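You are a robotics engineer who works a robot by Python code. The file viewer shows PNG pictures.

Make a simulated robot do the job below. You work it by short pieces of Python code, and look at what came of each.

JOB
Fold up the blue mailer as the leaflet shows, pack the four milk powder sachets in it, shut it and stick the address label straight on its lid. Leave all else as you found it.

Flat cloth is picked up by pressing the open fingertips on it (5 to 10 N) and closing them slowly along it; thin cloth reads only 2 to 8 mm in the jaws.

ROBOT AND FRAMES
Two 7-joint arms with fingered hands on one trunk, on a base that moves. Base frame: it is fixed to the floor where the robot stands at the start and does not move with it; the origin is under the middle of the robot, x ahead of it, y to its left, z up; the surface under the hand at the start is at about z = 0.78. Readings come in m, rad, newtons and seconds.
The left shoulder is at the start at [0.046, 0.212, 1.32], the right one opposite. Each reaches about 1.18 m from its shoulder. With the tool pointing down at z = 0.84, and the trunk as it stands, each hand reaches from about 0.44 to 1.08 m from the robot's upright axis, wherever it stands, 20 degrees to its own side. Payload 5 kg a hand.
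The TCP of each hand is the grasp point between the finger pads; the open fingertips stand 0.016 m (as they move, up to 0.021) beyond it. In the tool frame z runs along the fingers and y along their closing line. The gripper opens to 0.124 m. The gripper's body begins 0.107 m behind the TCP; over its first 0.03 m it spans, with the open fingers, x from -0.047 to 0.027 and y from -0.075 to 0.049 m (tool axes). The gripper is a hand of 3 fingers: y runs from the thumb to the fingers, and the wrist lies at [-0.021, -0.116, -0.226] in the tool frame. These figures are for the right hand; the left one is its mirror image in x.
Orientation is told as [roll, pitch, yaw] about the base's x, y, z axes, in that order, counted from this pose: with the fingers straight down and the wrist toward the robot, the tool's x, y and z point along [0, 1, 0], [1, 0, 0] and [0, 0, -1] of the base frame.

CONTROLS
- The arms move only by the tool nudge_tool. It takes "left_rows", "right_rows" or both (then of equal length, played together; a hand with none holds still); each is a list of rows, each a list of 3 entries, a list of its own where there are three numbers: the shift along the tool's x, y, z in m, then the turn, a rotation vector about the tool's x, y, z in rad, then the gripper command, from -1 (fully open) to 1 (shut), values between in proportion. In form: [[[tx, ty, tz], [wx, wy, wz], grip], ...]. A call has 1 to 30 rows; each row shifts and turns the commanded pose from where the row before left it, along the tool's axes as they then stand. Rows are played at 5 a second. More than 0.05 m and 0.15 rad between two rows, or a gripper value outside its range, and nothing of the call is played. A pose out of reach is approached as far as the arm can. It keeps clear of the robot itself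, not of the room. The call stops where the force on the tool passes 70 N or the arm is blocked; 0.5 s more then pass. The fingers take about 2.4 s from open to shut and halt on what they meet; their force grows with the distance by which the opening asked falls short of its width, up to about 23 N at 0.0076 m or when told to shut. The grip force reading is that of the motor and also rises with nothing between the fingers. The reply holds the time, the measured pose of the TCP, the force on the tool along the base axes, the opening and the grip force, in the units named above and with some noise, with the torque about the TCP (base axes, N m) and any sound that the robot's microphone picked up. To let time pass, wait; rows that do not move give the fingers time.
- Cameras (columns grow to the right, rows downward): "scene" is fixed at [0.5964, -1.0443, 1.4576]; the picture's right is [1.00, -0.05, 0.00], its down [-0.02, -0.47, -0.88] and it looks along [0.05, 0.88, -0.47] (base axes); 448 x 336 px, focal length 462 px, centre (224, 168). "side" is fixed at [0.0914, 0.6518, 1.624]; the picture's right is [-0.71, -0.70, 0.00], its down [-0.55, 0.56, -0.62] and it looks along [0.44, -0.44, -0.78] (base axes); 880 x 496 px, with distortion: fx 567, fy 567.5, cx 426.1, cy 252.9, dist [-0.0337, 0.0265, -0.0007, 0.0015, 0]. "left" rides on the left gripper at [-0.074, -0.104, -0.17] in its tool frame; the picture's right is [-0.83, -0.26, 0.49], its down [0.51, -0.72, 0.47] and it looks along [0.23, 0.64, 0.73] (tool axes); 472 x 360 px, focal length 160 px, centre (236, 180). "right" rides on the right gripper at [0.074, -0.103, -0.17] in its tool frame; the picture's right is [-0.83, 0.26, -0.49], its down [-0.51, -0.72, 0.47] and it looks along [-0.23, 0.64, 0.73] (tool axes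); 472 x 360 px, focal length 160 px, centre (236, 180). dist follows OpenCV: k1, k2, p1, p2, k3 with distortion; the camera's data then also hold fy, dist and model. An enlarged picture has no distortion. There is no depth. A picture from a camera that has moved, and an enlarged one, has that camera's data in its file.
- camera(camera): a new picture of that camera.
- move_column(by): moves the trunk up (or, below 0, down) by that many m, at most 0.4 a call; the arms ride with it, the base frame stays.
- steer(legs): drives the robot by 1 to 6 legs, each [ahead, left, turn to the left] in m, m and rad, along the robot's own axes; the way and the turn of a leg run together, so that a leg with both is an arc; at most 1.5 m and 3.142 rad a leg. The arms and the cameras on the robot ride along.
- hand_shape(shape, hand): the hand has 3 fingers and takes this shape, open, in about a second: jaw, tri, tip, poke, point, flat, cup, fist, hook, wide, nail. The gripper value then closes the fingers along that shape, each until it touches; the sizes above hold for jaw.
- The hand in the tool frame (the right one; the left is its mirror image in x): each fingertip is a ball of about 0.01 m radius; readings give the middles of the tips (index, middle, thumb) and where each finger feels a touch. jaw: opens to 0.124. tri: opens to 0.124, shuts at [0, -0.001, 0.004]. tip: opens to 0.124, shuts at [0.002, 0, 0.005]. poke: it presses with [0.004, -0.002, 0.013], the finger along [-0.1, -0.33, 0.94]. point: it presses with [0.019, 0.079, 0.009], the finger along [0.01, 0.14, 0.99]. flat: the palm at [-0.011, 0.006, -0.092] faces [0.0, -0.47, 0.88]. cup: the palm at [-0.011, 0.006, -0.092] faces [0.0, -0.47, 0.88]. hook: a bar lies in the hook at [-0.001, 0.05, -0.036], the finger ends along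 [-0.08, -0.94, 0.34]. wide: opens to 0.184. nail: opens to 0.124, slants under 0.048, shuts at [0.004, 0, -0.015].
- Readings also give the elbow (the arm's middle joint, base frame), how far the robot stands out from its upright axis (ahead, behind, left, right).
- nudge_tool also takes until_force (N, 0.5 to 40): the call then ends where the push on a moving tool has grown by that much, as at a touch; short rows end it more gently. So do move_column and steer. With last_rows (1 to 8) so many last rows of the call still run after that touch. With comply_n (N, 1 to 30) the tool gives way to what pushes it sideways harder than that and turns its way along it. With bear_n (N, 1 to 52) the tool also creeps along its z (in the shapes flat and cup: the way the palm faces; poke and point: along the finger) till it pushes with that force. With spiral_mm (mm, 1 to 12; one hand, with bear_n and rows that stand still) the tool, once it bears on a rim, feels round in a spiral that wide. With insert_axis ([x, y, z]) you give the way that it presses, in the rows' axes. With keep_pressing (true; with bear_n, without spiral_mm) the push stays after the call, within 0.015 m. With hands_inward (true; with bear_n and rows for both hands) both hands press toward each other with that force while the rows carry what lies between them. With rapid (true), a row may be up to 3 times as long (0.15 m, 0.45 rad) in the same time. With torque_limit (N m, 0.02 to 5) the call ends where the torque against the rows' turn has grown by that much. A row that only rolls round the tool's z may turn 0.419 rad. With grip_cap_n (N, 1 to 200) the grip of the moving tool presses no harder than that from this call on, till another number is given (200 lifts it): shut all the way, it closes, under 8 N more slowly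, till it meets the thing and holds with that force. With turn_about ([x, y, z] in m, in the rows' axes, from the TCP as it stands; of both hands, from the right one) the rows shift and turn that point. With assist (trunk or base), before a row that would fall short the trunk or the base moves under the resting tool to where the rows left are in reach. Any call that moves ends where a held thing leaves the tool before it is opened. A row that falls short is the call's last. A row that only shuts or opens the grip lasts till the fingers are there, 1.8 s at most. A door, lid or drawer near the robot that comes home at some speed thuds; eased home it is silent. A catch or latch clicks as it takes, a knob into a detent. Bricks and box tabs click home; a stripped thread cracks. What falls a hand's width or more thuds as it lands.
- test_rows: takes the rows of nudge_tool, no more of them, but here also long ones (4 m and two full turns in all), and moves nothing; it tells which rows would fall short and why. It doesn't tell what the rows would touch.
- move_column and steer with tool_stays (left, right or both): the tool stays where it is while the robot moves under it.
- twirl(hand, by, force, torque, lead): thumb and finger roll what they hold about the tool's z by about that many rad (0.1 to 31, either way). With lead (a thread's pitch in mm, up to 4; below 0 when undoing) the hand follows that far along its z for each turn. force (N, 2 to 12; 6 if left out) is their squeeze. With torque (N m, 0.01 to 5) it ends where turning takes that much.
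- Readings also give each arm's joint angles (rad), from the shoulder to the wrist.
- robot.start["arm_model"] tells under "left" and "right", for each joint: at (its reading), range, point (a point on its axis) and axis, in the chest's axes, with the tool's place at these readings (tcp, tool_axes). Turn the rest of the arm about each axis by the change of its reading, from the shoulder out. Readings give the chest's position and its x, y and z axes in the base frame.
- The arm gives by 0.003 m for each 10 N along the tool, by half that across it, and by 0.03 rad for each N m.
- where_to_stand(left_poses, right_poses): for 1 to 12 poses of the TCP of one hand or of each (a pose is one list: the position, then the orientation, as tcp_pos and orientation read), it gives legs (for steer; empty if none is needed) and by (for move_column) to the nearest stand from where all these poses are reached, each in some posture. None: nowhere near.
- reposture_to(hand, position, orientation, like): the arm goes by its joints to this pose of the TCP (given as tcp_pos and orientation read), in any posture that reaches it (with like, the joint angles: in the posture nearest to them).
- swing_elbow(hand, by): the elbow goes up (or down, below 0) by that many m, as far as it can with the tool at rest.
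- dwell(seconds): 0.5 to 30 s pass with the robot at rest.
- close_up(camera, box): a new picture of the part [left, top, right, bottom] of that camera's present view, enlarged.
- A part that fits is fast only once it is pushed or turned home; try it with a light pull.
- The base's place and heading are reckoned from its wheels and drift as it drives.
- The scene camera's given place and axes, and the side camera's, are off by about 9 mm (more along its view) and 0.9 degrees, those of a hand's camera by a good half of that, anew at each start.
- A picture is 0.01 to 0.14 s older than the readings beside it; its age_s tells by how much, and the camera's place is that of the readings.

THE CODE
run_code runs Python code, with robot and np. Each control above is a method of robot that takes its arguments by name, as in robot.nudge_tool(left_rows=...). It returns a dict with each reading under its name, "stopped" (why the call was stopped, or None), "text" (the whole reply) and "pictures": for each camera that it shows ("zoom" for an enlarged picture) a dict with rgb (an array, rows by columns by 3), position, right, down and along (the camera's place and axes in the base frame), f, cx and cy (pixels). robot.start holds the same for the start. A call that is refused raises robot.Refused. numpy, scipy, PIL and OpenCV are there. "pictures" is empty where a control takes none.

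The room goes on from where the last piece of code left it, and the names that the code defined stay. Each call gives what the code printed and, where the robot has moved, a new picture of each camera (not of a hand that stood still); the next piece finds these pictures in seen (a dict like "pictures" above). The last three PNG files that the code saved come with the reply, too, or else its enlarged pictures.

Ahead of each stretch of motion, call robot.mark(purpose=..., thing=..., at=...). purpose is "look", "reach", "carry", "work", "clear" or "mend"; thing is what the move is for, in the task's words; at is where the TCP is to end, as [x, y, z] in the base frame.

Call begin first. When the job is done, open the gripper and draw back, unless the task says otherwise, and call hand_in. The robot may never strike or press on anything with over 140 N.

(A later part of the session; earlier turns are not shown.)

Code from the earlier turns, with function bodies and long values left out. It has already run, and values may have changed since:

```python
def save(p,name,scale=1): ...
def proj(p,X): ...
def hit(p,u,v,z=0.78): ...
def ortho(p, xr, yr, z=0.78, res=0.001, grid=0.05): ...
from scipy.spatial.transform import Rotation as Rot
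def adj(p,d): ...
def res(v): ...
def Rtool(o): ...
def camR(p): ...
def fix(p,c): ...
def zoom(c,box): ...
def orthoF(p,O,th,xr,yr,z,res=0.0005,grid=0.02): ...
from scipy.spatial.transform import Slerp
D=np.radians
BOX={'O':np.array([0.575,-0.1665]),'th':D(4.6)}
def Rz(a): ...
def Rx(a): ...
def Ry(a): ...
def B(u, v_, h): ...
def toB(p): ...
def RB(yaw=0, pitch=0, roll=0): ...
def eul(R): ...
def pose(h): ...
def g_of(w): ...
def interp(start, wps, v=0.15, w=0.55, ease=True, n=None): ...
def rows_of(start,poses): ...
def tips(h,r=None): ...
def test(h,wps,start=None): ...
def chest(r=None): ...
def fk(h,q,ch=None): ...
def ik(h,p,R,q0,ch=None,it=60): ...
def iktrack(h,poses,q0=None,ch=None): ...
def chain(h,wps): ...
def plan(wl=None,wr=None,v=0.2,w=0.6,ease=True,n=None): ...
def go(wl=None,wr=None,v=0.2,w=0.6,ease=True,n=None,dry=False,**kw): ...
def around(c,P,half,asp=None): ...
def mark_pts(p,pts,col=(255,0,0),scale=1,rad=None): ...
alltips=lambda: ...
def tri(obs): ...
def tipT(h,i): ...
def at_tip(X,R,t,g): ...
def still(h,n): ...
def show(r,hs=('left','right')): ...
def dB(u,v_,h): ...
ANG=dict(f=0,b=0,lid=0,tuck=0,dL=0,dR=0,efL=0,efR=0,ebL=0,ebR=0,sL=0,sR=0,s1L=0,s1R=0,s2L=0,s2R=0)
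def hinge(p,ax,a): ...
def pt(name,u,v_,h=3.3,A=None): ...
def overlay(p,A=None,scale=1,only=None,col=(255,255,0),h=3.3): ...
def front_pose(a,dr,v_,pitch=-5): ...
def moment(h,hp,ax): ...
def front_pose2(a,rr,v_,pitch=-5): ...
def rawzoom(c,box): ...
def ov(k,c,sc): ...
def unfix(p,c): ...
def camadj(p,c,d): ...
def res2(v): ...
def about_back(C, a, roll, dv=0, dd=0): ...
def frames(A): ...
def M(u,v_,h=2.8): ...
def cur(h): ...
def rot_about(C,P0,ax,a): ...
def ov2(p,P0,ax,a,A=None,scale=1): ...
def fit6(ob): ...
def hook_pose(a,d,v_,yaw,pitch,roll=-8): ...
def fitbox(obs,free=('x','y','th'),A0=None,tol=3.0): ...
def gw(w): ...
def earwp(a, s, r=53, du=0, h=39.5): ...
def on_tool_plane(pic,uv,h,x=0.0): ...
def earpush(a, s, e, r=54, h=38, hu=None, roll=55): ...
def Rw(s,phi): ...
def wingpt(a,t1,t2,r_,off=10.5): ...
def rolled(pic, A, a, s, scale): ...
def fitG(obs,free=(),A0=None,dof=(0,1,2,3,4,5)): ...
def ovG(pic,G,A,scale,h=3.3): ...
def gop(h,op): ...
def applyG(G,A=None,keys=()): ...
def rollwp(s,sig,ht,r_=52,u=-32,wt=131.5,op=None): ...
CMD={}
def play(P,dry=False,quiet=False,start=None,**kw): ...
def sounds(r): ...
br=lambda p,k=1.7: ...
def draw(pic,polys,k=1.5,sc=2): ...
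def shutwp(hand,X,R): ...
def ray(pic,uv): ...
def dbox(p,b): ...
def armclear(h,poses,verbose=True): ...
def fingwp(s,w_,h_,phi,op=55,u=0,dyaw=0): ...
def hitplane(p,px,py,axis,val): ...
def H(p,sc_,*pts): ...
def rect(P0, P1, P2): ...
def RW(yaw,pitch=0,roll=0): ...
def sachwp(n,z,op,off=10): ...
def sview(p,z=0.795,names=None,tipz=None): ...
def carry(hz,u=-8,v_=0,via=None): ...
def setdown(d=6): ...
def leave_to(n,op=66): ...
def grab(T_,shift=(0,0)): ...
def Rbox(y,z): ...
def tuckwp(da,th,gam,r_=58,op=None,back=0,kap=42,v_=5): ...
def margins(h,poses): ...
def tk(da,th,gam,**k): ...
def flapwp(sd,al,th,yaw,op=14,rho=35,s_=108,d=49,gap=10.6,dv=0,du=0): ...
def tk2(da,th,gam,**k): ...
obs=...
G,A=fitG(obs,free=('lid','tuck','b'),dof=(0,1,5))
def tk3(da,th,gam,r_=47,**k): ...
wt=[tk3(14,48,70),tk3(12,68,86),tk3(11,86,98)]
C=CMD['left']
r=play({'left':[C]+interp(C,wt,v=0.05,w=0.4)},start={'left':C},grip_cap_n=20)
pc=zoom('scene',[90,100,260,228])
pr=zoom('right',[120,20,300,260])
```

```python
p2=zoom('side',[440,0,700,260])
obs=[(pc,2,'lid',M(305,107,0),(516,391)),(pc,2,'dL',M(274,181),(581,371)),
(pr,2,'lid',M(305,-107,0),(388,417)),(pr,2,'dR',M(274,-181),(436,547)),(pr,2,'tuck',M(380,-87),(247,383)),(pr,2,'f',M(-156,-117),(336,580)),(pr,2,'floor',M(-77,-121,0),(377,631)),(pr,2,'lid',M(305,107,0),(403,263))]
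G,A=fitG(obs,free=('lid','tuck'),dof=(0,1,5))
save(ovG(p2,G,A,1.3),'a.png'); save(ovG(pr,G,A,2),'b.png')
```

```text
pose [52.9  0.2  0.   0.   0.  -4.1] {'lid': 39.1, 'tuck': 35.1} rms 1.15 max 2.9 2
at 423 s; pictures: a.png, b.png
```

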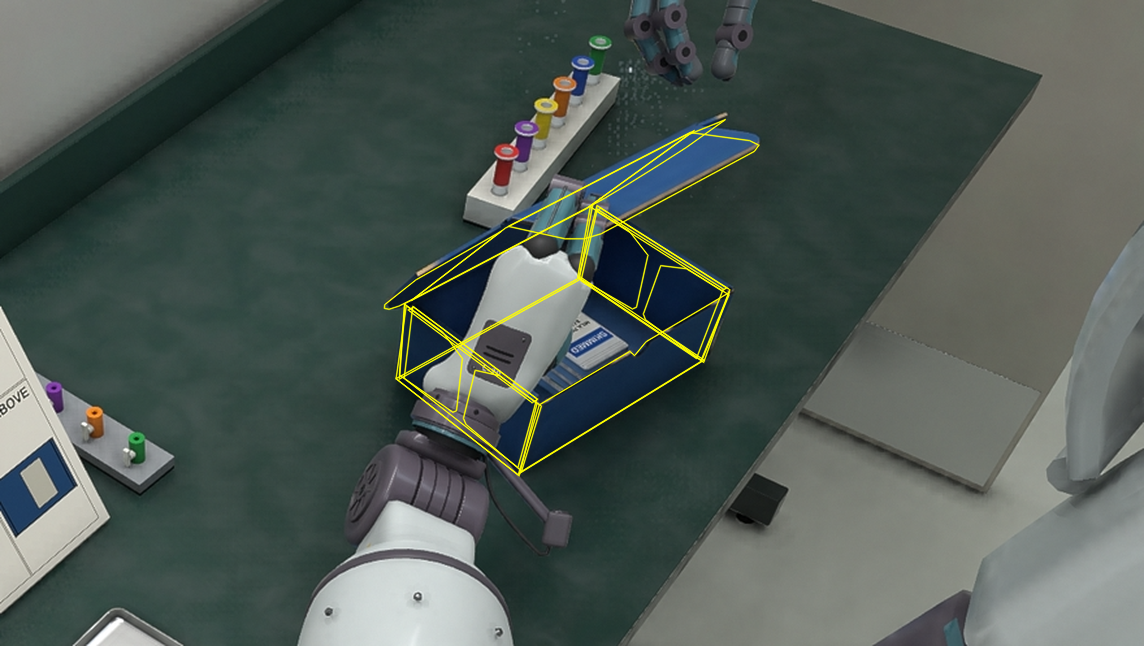

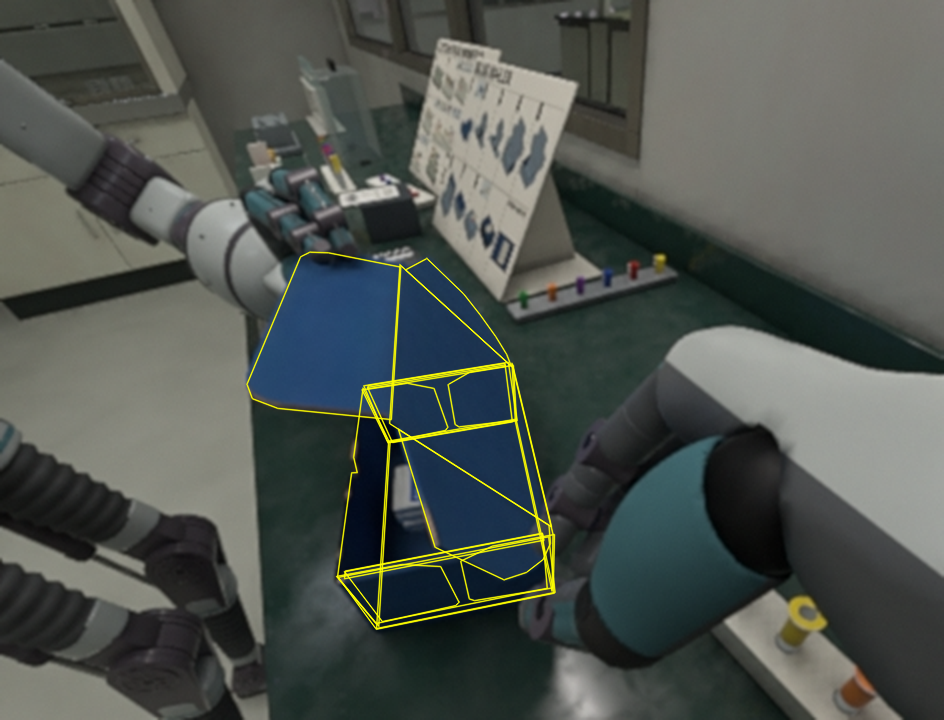

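```python
applyG(G,A,('lid','tuck')); print(BOX, toB(pose('right')[0]), toB(pose('left')[0]))
def holdwp(u,v_,h_,g=1.0):
    R=RB(88,-30); return (B(u,v_,h_)-R@np.array([-0.0035,0.008,0.0045]),R,g)
wr=[(B(35,-238,175),RB(66,-8,24),g_of(0.006)),(B(-45,-205,135),RB(80,-22,8),1.0),holdwp(-52,-128,116),holdwp(-52,-115,103)]
margins('right',wr)
robot.mark(purpose='mend',thing='blue mailer, held down by its right wall',at=holdwp(-52,-115,95)[0].tolist())
r=play({'right':interp(CMD['right'],wr,v=0.14)},start={'right':CMD['right']},grip_cap_n=20)
if not r['stopped']:
    C=CMD['right']; r=play({'right':interp(C,[holdwp(-52,-115,88)],n=5,ease=False)},start={'right':C},until_force=5)
show(r,('left',))
p2=zoom('side',[440,0,700,260]); save(p2,'a.png',1.3)
pr=zoom('right',[120,60,330,260]); save(br(pr,1.4),'b.png',2)
```

```text
{'O': array([ 0.55135755, -0.24691961]), 'th': np.float64(-0.1305593370053602)} [  70.57795119 -217.64425319  190.8       ] [-52.67405973  79.63983956 225.3       ]
   [  35. -238.  175.] q [ 0.54  1.06 -0.29  1.38  1.96 -1.51 -0.96] min margin 0.5 5 err 0.0 elbow [ 0.14 -0.62  1.15] wrist [ 0.58 -0.67  1.13]
   [ -45. -205.  135.] q [ 0.1   1.09 -0.04  1.61  2.13 -1.32 -1.39] min margin 0.69 5 err 0.0001 elbow [ 0.03 -0.63  1.14] wrist [ 0.47 -0.64  1.08]
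   [ -56. -137.  116.] q [ 0.08  0.97 -0.04  1.67  2.14 -1.29 -1.54] min margin 0.72 5 err 0.0001 elbow [ 0.03 -0.6   1.09] wrist [ 0.46 -0.59  1.03]
   [ -56. -124.  103.] q [ 0.09  0.95 -0.06  1.67  2.11 -1.28 -1.55] min margin 0.73 5 err 0.0 elbow [ 0.03 -0.6   1.08] wrist [ 0.47 -0.58  1.02]
t 425.5 stopped: None
  right box [ -55.  -124.6  104. ] ori [ -0.1 -30.1  80.7] F(box) [ 0.9  0.  -0.2] w 0.0001 gf 19.9 idx [ -62.2 -114.6  104.5] thumb [ -54.  -127.2  100.6]
t 426.8 stopped: stopped in row 4 (right hand): the force on the tool changed by as much as was asked; the commanded pose now lies on the row's line, as far along as the tool got
  right box [ -56.9 -125.4   99.6] ori [  0.  -30.1  80.7] F(box) [ 0.5 -0.4  0.7] w 0.0001 gf 19.8 idx [ -63.6 -115.5   99.2] thumb [ -55.9 -127.9   96.2]
t 426.8 stopped: stopped in row 4 (right hand): the force on the tool changed by as much as was asked; the commanded pose now lies on the row's line, as far along as the tool got
  left box [-52.2  79.8 225.7] ori [115.5 -82.8 173.3] F(box) [ 0.3 -0.6  0.3] w 0.0001 gf 20.2 idx [-53.5  72.9 233.9] thumb [-49.2  77.1 214.2]
    touch [[-56.0, 72.5, 228.2], [-41.9, 83.8, 225.0], [-46.4, 76.1, 221.9]]
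at 427 s; pictures: scene, right, side, a.png, b.png
```

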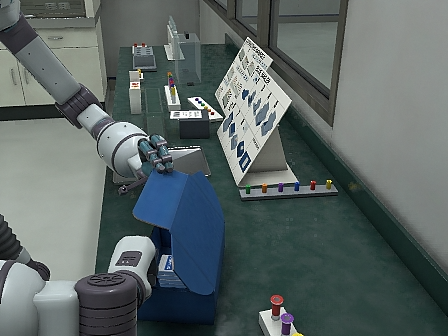

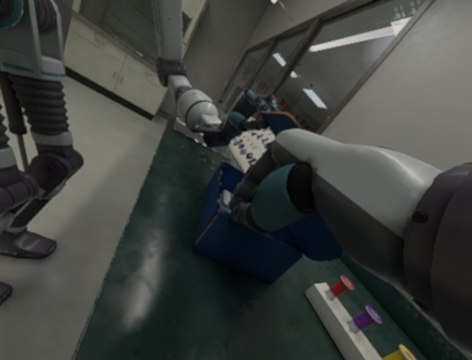

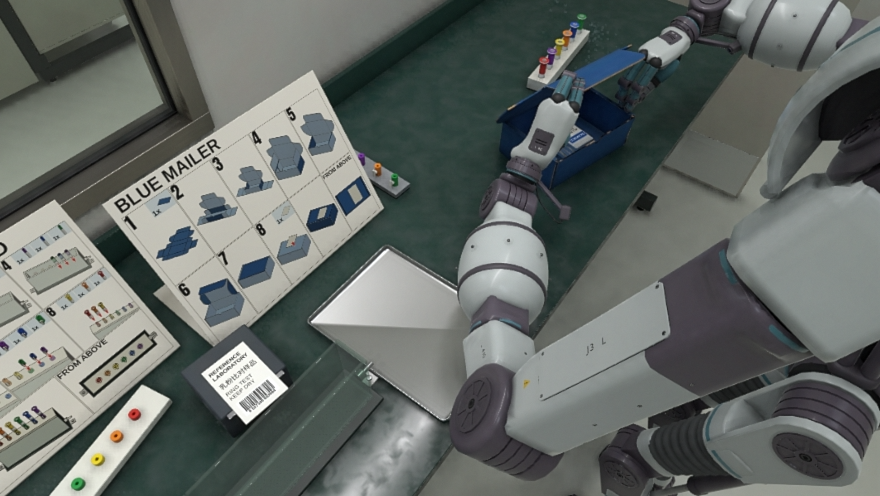

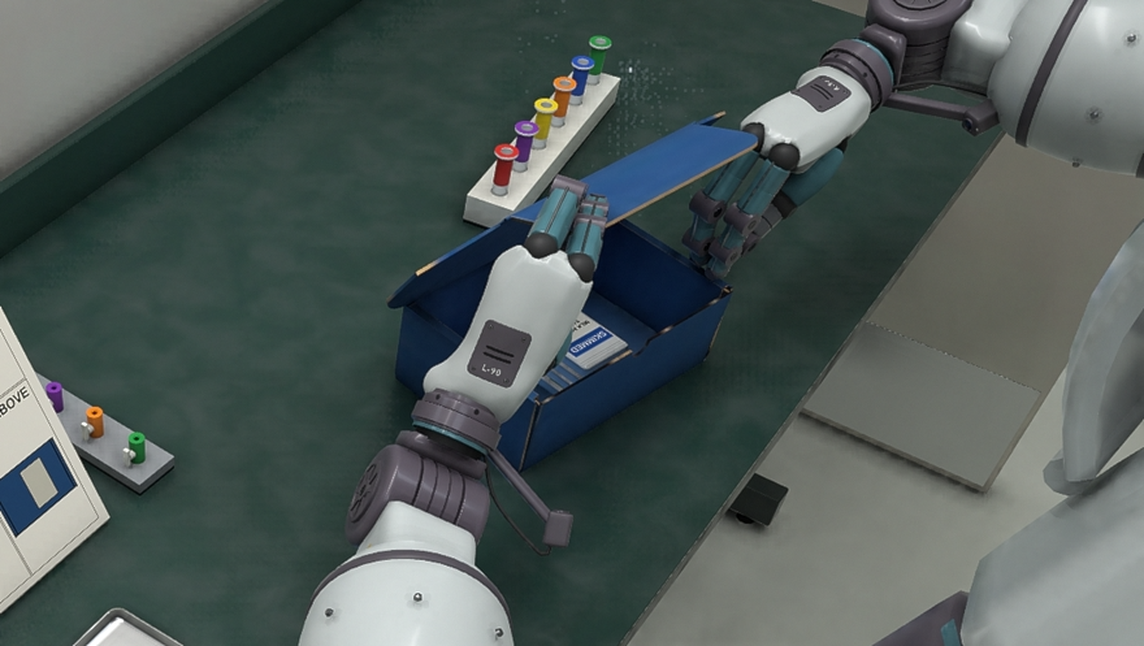

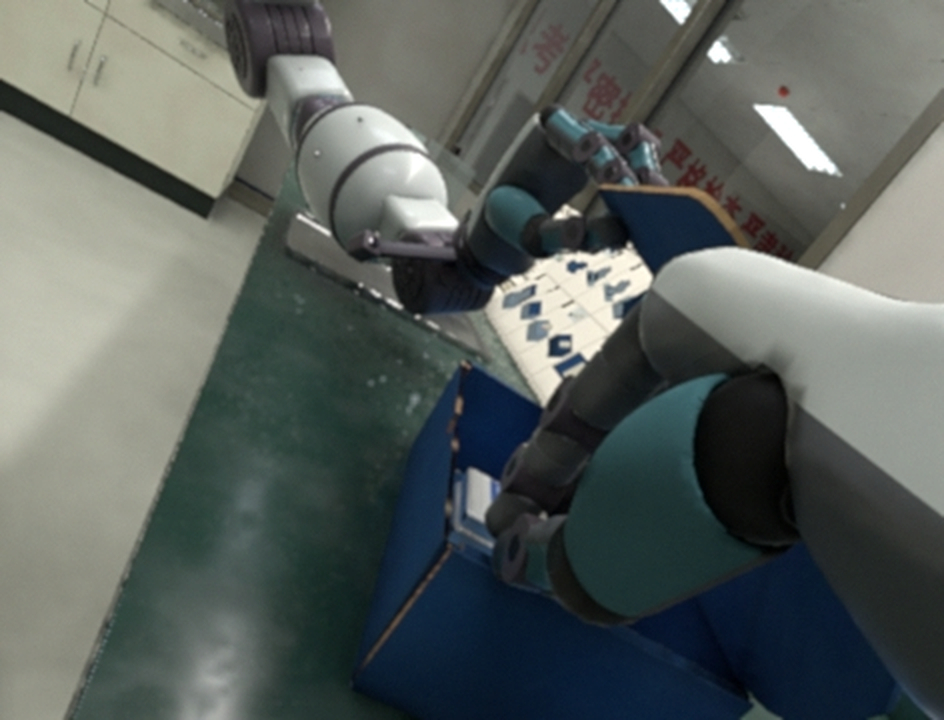

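```python
r=robot.nudge_tool(right_rows=[[(pose('right')[1].T@np.array([0,0,-0.003])).tolist(),[0,0,0],1.0]]*3+still('right',1)); show(r,('right',))
C=CMD['left']; Q=Rz(D(-4))
d0=toB(C[0]); print(d0)
wt=[(C[0]+dB(24,0,1),Rz(D(-2))@C[1],1.0),(C[0]+dB(49,0,-4.5),Q@C[1],1.0)]
robot.mark(purpose='work',thing='tuck flap of the lid',at=wt[-1][0].tolist())
r=play({'left':interp(C,wt,v=0.04)},start={'left':C}); sounds(r); print(r['left_wrist_torque']); show(r,('right',))
pc=zoom('scene',[100,140,270,335]); save(pc,'a.png',2)
p2=zoom('side',[440,0,700,260]); save(p2,'b.png',1.3)
```

```text
t 427.8 stopped: None
  right box [ -55.8 -126.    98. ] ori [ -0.3 -30.   80.7] F(box) [-0.1 -3.5 16.7] w 0.0001 gf 4.9 idx [ -63.3 -113.3   99.7] thumb [ -56.4 -127.    96.7]
    touch [None, None, [-57.4, -122.2, 87.6]]
[-52.20119596  80.22368811 224.93506673]
t 430.0 stopped: None
  left box [ -4.9  79.  223.5] ori [118.1 -82.3 166.8] F(box) [-2.1 -2.4  4.1] w 0.0001 gf 19.9 idx [ -6.4  73.4 231.2] thumb [ -0.3  77.3 213.4]
    touch [[-6.8, 72.5, 224.0], [9.9, 82.1, 226.1], [-0.1, 75.9, 222.4]]
[-0.05, 0.03, -0.01]
t 430.0 stopped: None
  right box [ -55.4 -124.6   97.7] ori [ -0.4 -30.3  80.8] F(box) [ 1.8 -0.9 13.5] w 0.0001 gf 4.9 idx [ -64.  -111.8   97.5] thumb [ -55.6 -124.8   96.6]
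    touch [None, None, [-57.4, -120.1, 88.0]]
at 430 s; pictures: scene, left, side, a.png, b.png
```

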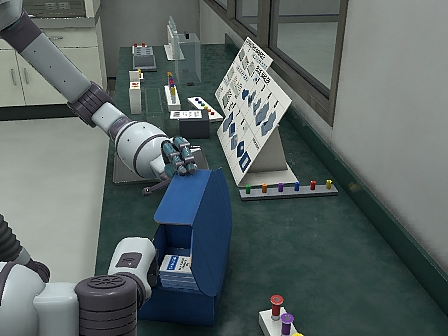

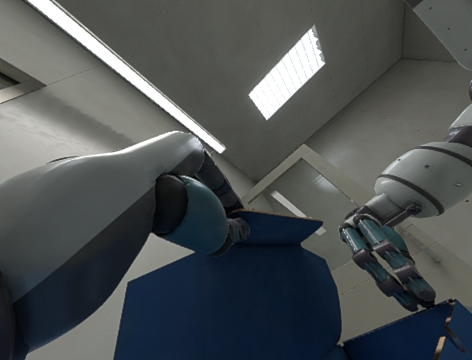

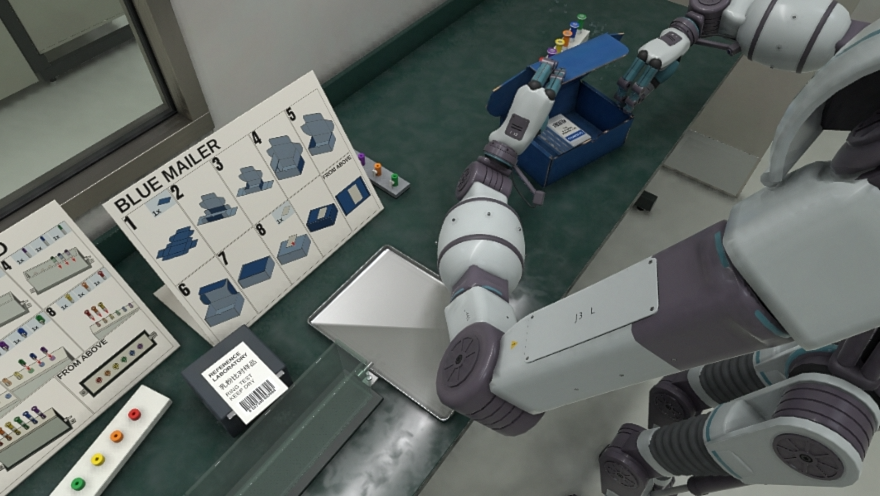

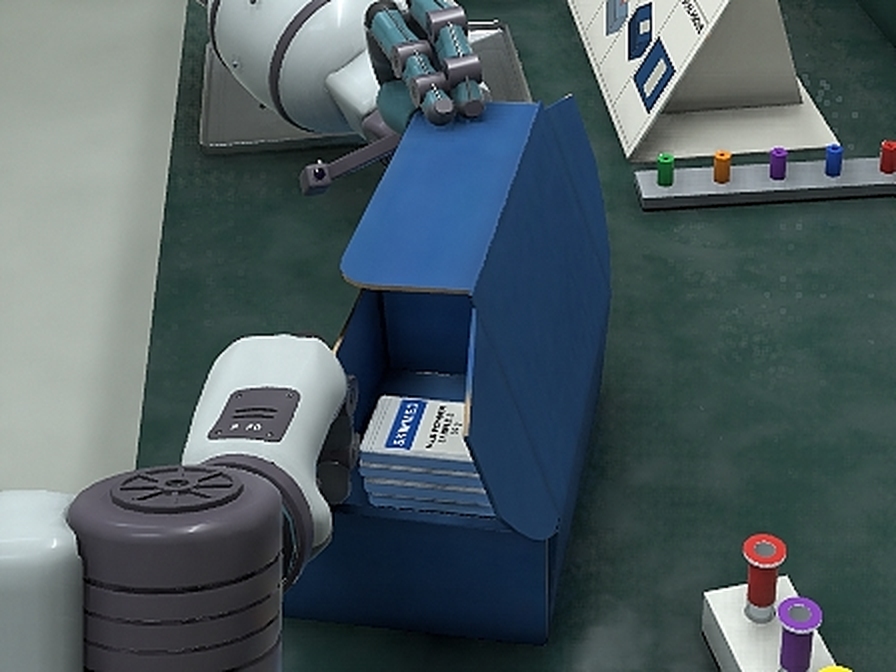

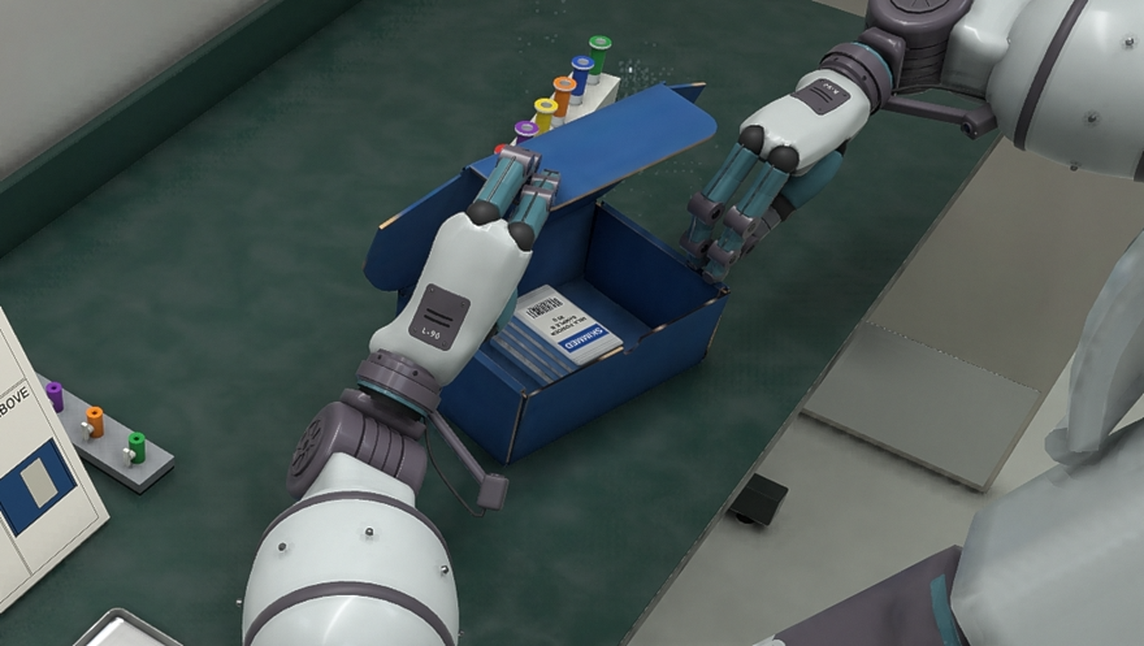

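```python
obs=[(pc,2,'lid',M(305,107,0),(540,103)),(pc,2,'dL',M(274,181),(571,95)),(pc,2,'lid',M(305,-107,0),(474,291)),(pc,2,'dR',M(274,-181),(468,437)),(pc,2,'tuck',M(380,-87,0),(342,264)),(pc,2,'floor',M(77,-121,0),(547,644)),
(p2,1.3,'dL',M(274,181),(380,228)),(p2,1.3,'dR',M(274,-181),(703,84)),(p2,1.3,'lid',M(305,-107,0),(662,84)),(p2,1.3,'lid',M(305,109,0),(466,168)),(p2,1.3,'f',M(-156,117),(527,395)),(p2,1.3,'f',M(-156,-117),(729,292)),(p2,1.3,'floor',M(-77,121,0),(508,464)),(p2,1.3,'tuck',M(380,-87,0),(713,136))]
G,A=fitG(obs,free=('lid','tuck','b'),dof=(0,1,5))
save(ovG(pc,G,A,2),'a.png')
```

```text
pose [ 7.  -3.9  0.   0.   0.  -2.7] {'lid': 25.6, 'tuck': 73.7, 'b': 83.2} rms 1.45 max 4.5 12
at 430 s; pictures: a.png
```

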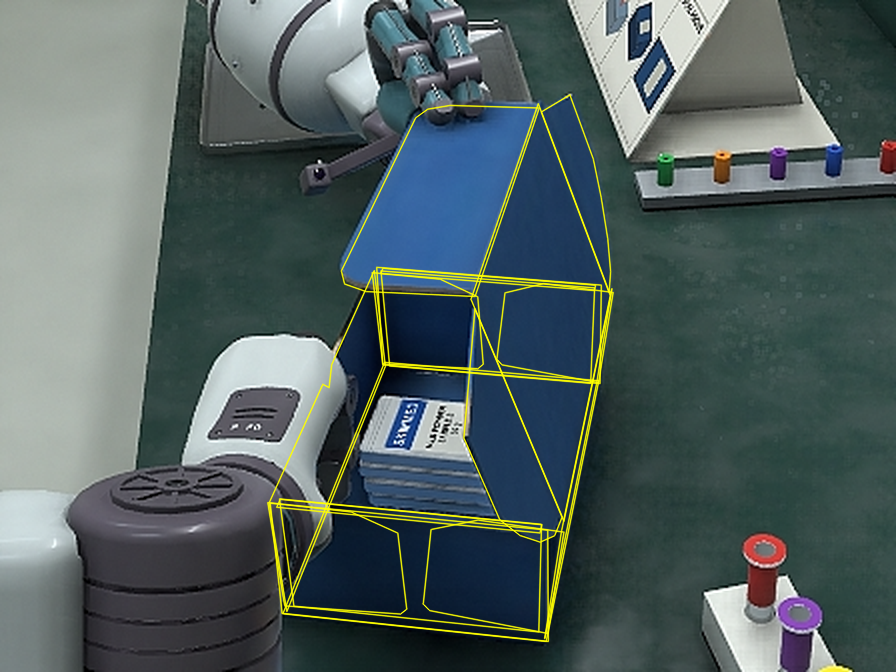

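```python
applyG(G,A,('lid','tuck','b')); H0=np.array([86,0,85.5]); print(BOX, toB(pose('left')[0]))
def tk4(da,th,gam,**k):
    p,R,g=tk(da,th,gam,r_=47,v_=79,**k); return (p+R@np.array([0,0.001,0]),R,g)
C=CMD['left']; print(toB(tk4(19,74,97)[0]))
wt=[tk4(15,60,78),tk4(11,44,56)]
X=wt[-1]
robot.mark(purpose='work',thing='tuck flap of the lid',at=X[0].tolist())
r=play({'left':interp(C,wt,v=0.06,w=0.5)+[(X[0],X[1],g_of(0.016)),(X[0],X[1],g_of(0.030)),(X[0],X[1],g_of(0.036))]},start={'left':C}); sounds(r)
pc=zoom('scene',[100,120,280,335]); save(pc,'a.png',2)
```

```text
{'O': array([ 0.55782516, -0.25172507]), 'th': np.float64(-0.17788554222735498)} [-15.82404337  82.22249049 223.5       ]
[-12.79724491  81.95952223 224.22276559]
t 434.9 stopped: None
  left box [ 18.1  81.8 263.4] ori [-68.5 -55.7  -9.6] F(box) [-0.7 -0.1 -0.1] w 0.0362 gf 0.1 idx [ 28.1  74.  290.2] thumb [  3.6  79.4 238.3]
   {'left_mean force': [0.14, 0.14, -0.14], 'right_mean force': [-0.16, -0.97, 14.35]}
at 435 s; pictures: scene, left, side, a.png
```

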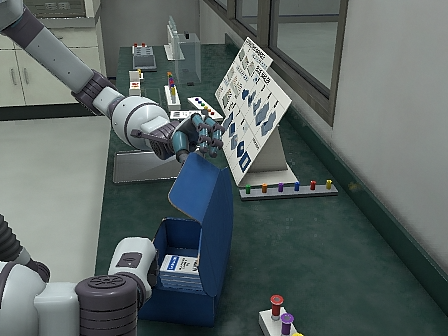

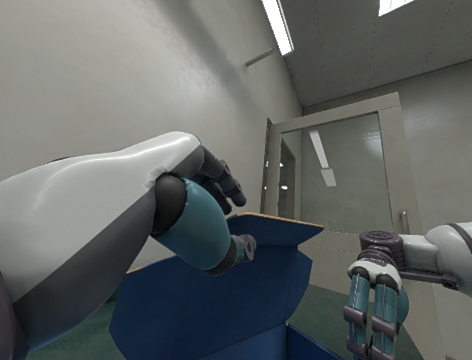

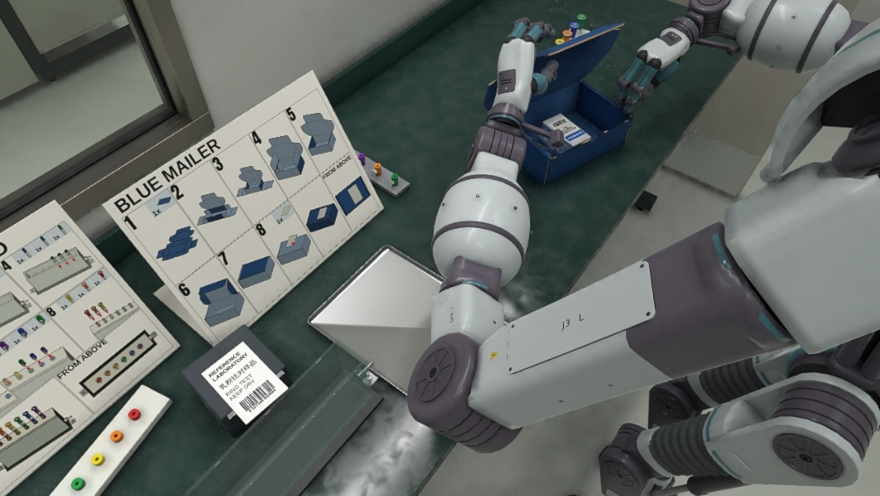

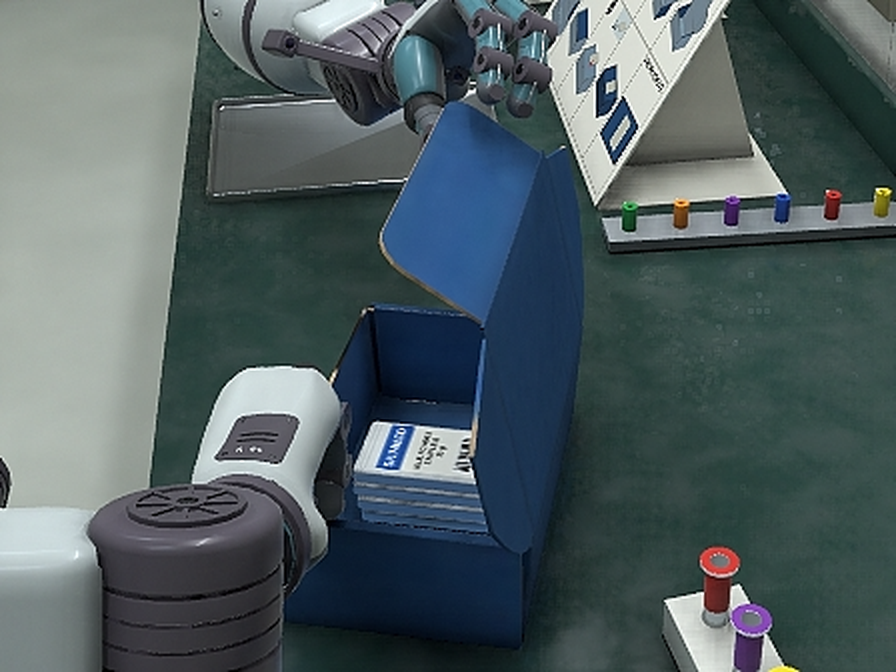

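```python
p2=zoom('side',[440,0,700,260]); save(p2,'b.png',1.3)
obs=[(pc,2,'lid',M(305,107,0),(543,152)),(pc,2,'dL',M(274,181),(563,147)),(pc,2,'lid',M(305,-107,0),(484,324)),(pc,2,'dR',M(274,-181),(474,457)),(pc,2,'tuck',M(380,-87,0),(382,238)),(pc,2,'floor',M(77,-121,0),(520,648)),(pc,2,'f',M(-156,117),(367,309)),
(p2,1.3,'f',M(-156,117),(527,395)),(p2,1.3,'f',M(-156,-117),(729,292)),(p2,1.3,'floor',M(-77,121,0),(508,464))]
G,A=fitG(obs,free=('lid','tuck','b'),dof=(0,1,5))
save(ovG(pc,G,A,2),'a.png'); save(ovG(p2,G,A,1.3),'b.png')
sdn=fix(robot.camera(camera='side')['pictures']['side'],'side'); scn=fix(robot.camera(camera='scene')['pictures']['scene'],'scene')
print(tri([(sdn,(313,70)),(scn,(292,100))]), tri([(sdn,(384,208)),(scn,(237,186))]))
```

```text
pose [ 0.3 -0.9  0.   0.   0.  -0.3] {'lid': 19.5, 'tuck': 45.7, 'b': 82.6} rms 1.43 max 3.8 9
(array([0.8454465 , 0.17997345, 1.04687957]), [1.5684796435652038, 1.568479643564841]) (array([0.69631513, 0.16269519, 0.78603598]), [0.20440901846201506, 0.20440901846206036])
at 435 s; pictures: a.png, b.png
```

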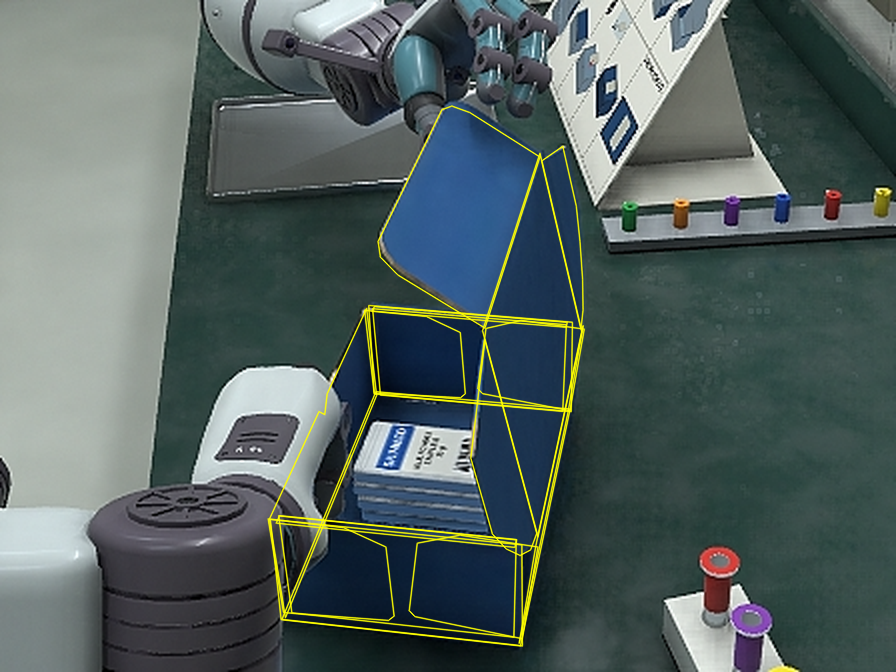

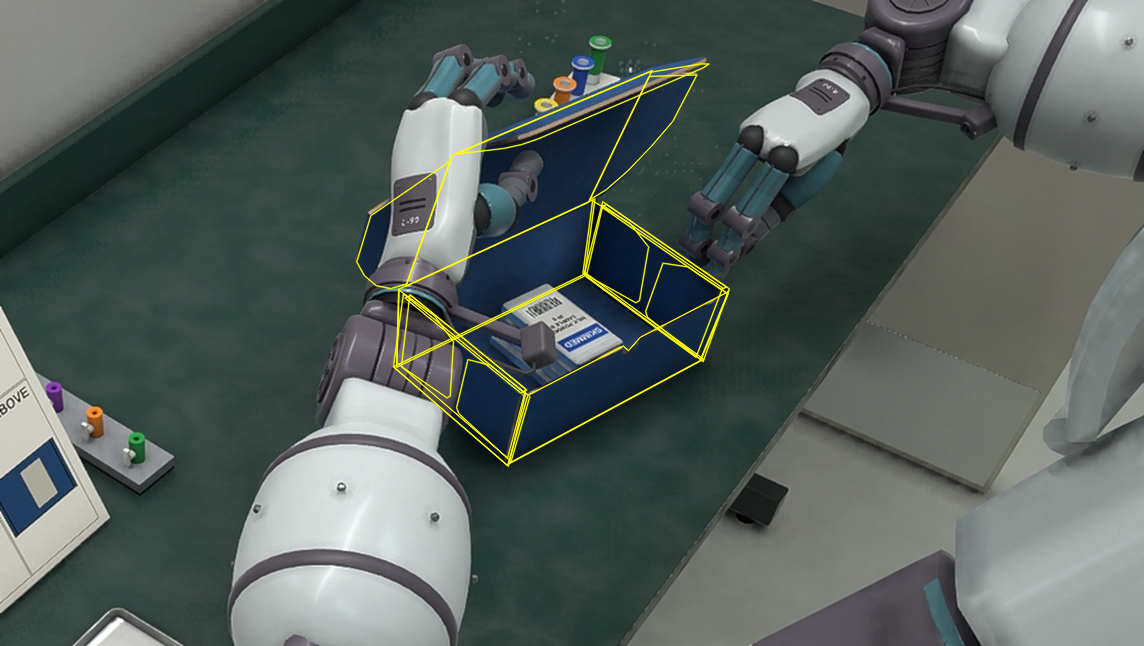

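```python
applyG(G,A,('lid','tuck','b'))
pc=around('scene',B(80,-118,60),38); save(ovG(pc,np.eye(4),{},2),'b.png'); save(br(pc,1.8),'a.png',2)
ps=around('side',B(80,-112,85),30); save(br(ps,1.8),'c.png',1)
```

```text
at 435 s; pictures: b.png, a.png, c.png
```

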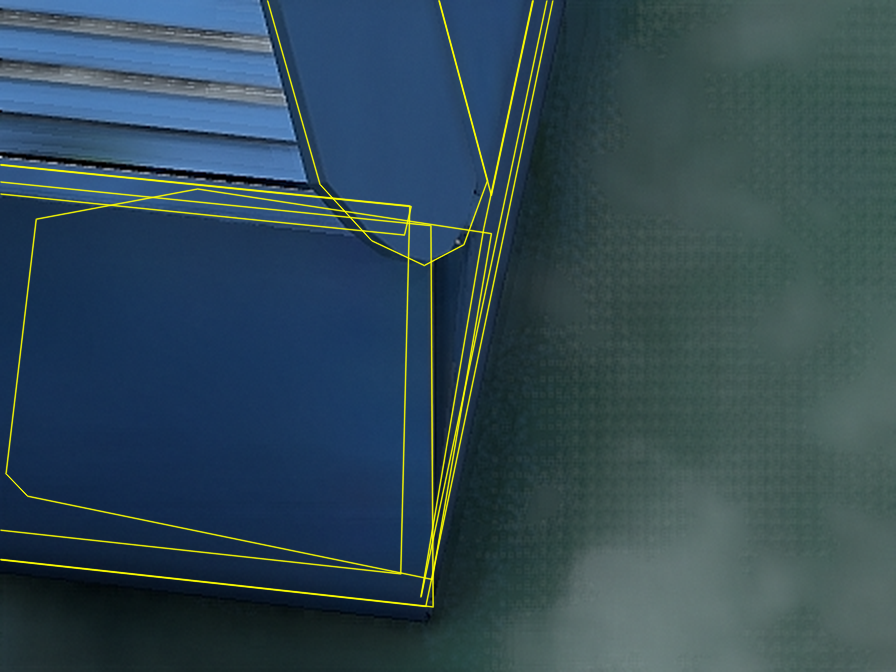

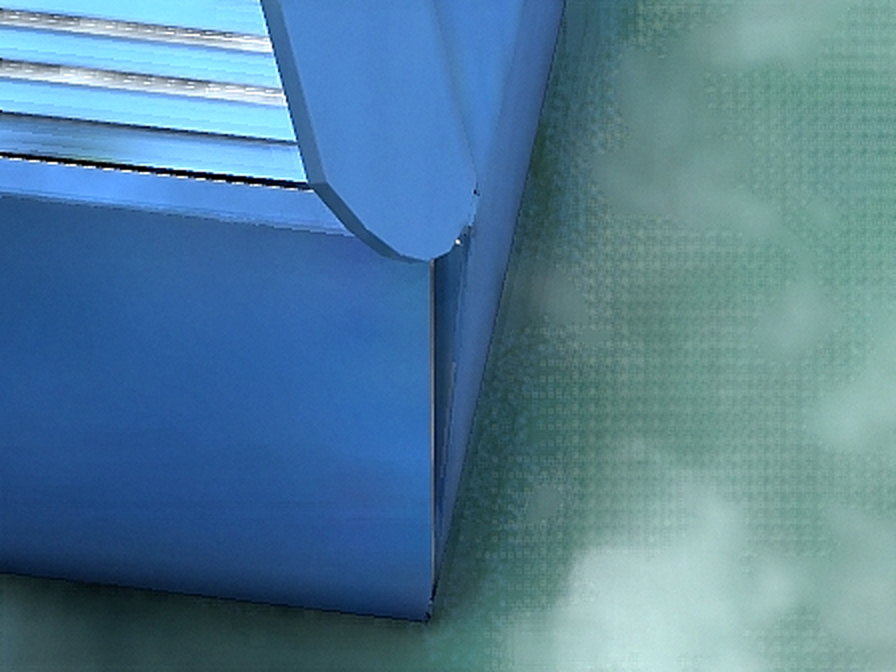

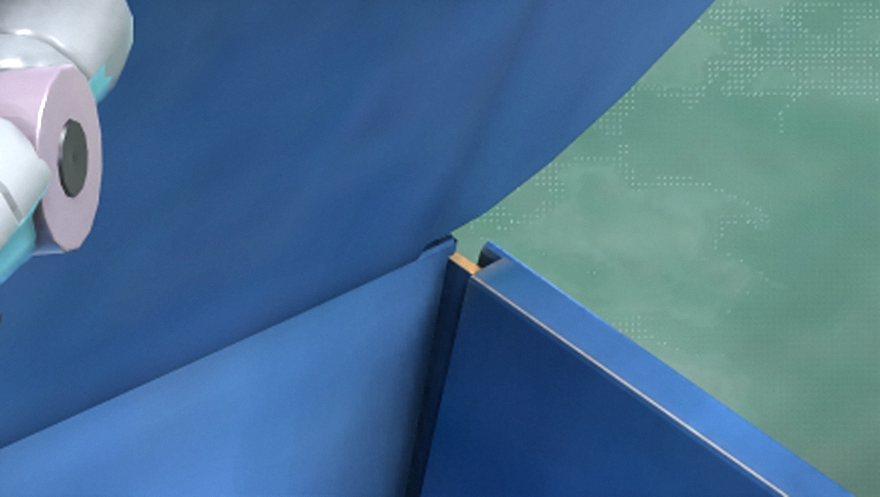

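```python
ANG['b']=85.0; ANG['lid']=15.9; H0=np.array([84,0,85.0])
CL=CMD['left']; pR,RR=pose('right'); CR=(pR-np.array([0,0,0.007]),RR,1.0)
fl=lambda dv,du: flapwp(1,79,0,-60,dv=dv,du=du); fr=lambda dv,du: flapwp(-1,79,0,-60,dv=dv,du=du)
sl=Slerp([0,1],Rot.from_matrix([CL[1],fl(0,0)[1]]))
wl=[(CL[0]-CL[1][:,2]*0.055,sl(0.08).as_matrix(),g_of(0.034)),(B(22,210,255),sl(0.5).as_matrix(),g_of(0.024)),(B(52,226,212),sl(0.85).as_matrix(),g_of(0.016)),fl(28,12),fl(8,7)]
wr=[holdwp(-55,-126,116),(B(-42,-200,140),RB(80,-22,8),g_of(0.004)),(B(18,-232,176),RB(66,-8,24),g_of(0.014)),fr(30,12),fr(8,7)]
margins('left',wl); margins('right',wr)
PL=interp(CL,wl,v=0.13,w=0.55); n=len(PL); PR=interp(CR,wr,n=n); print(n)
robot.mark(purpose='reach',thing='dust flaps of the lid',at=wl[-1][0].tolist())
r=play({'left':PL,'right':PR},start={'left':CL,'right':CR}); sounds(r)
p2=zoom('side',[440,0,700,260]); save(p2,'a.png',1.3)
pl=zoom('left',[150,110,350,300]); save(br(pl,1.4),'b.png',2)
pr=zoom('right',[122,110,322,300]); save(br(pr,1.4),'c.png',2)
```

```text
[ -1. 134. 273.] q [ 0.83  0.67 -1.14  1.85  0.47  0.3   0.95] min margin 0.67 3 err 0.0001 elbow [0.26 0.48 1.05] wrist [0.51 0.12 1.01]
   [ 22. 210. 255.] q [ 1.64  0.75 -1.95  1.72  0.31  0.44  1.57] min margin 0.61 2 err 0.0 elbow [0.39 0.51 1.3 ] wrist [0.62 0.19 1.11]
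   [ 52. 226. 212.] q [ 1.92  0.44 -2.35  1.43  0.15  0.71  1.93] min margin 0.22 2 err 0.0001 elbow [0.46 0.39 1.41] wrist [0.72 0.15 1.14]
   [ 86. 205. 192.] q [ 1.92  0.23 -2.44  1.19  0.11  0.89  2.06] min margin 0.12 2 err 0.0 elbow [0.49 0.3  1.41] wrist [0.78 0.09 1.14]
   [ 81. 185. 192.] q [ 1.92  0.21 -2.44  1.21  0.12  0.85  2.07] min margin 0.13 2 err 0.0 elbow [0.49 0.29 1.41] wrist [0.77 0.07 1.14]
   [ -59. -135.  116.] q [ 0.04  0.96  0.01  1.7   2.12 -1.25 -1.51] min margin 0.75 4 err 0.0 elbow [ 0.01 -0.6   1.09] wrist [ 0.45 -0.59  1.03]
   [ -42. -200.  140.] q [ 0.06  1.08  0.01  1.65  2.11 -1.28 -1.34] min margin 0.73 5 err 0.0001 elbow [ 0.02 -0.63  1.14] wrist [ 0.46 -0.64  1.08]
   [  18. -232.  176.] q [ 0.44  1.14 -0.27  1.47  2.03 -1.4  -0.93] min margin 0.61 5 err 0.0 elbow [ 0.1  -0.64  1.17] wrist [ 0.54 -0.66  1.14]
   [  86. -207.  192.] q [ 0.79  0.98 -0.47  1.22  1.91 -1.58 -0.69] min margin 0.42 5 err 0.0 elbow [ 0.2  -0.6   1.15] wrist [ 0.64 -0.66  1.14]
   [  81. -185.  192.] q [ 0.77  0.98 -0.47  1.27  1.91 -1.55 -0.65] min margin 0.45 5 err 0.0 elbow [ 0.2  -0.6   1.15] wrist [ 0.64 -0.63  1.14]
16
t 439.3 stopped: None
  left box [ 78.8 185.2 190.8] ori [-35.4  -0.1 -70.1] F(box) [ 0.2 -0.2  0.1] w 0.0132 gf 0.0 idx [ 78.9 166.3 191.1] thumb [ 68.2 199.3 187.9]
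  right box [  80.7 -184.7  190.4] ori [35.1  0.3 49.8] F(box) [0.6 0.7 0.1] w 0.0155 gf 0.1 idx [  80.  -164.9  191.2] thumb [  70.1 -199.3  188.2]
at 439 s; pictures: scene, right, left, side, a.png, b.png, c.png
```

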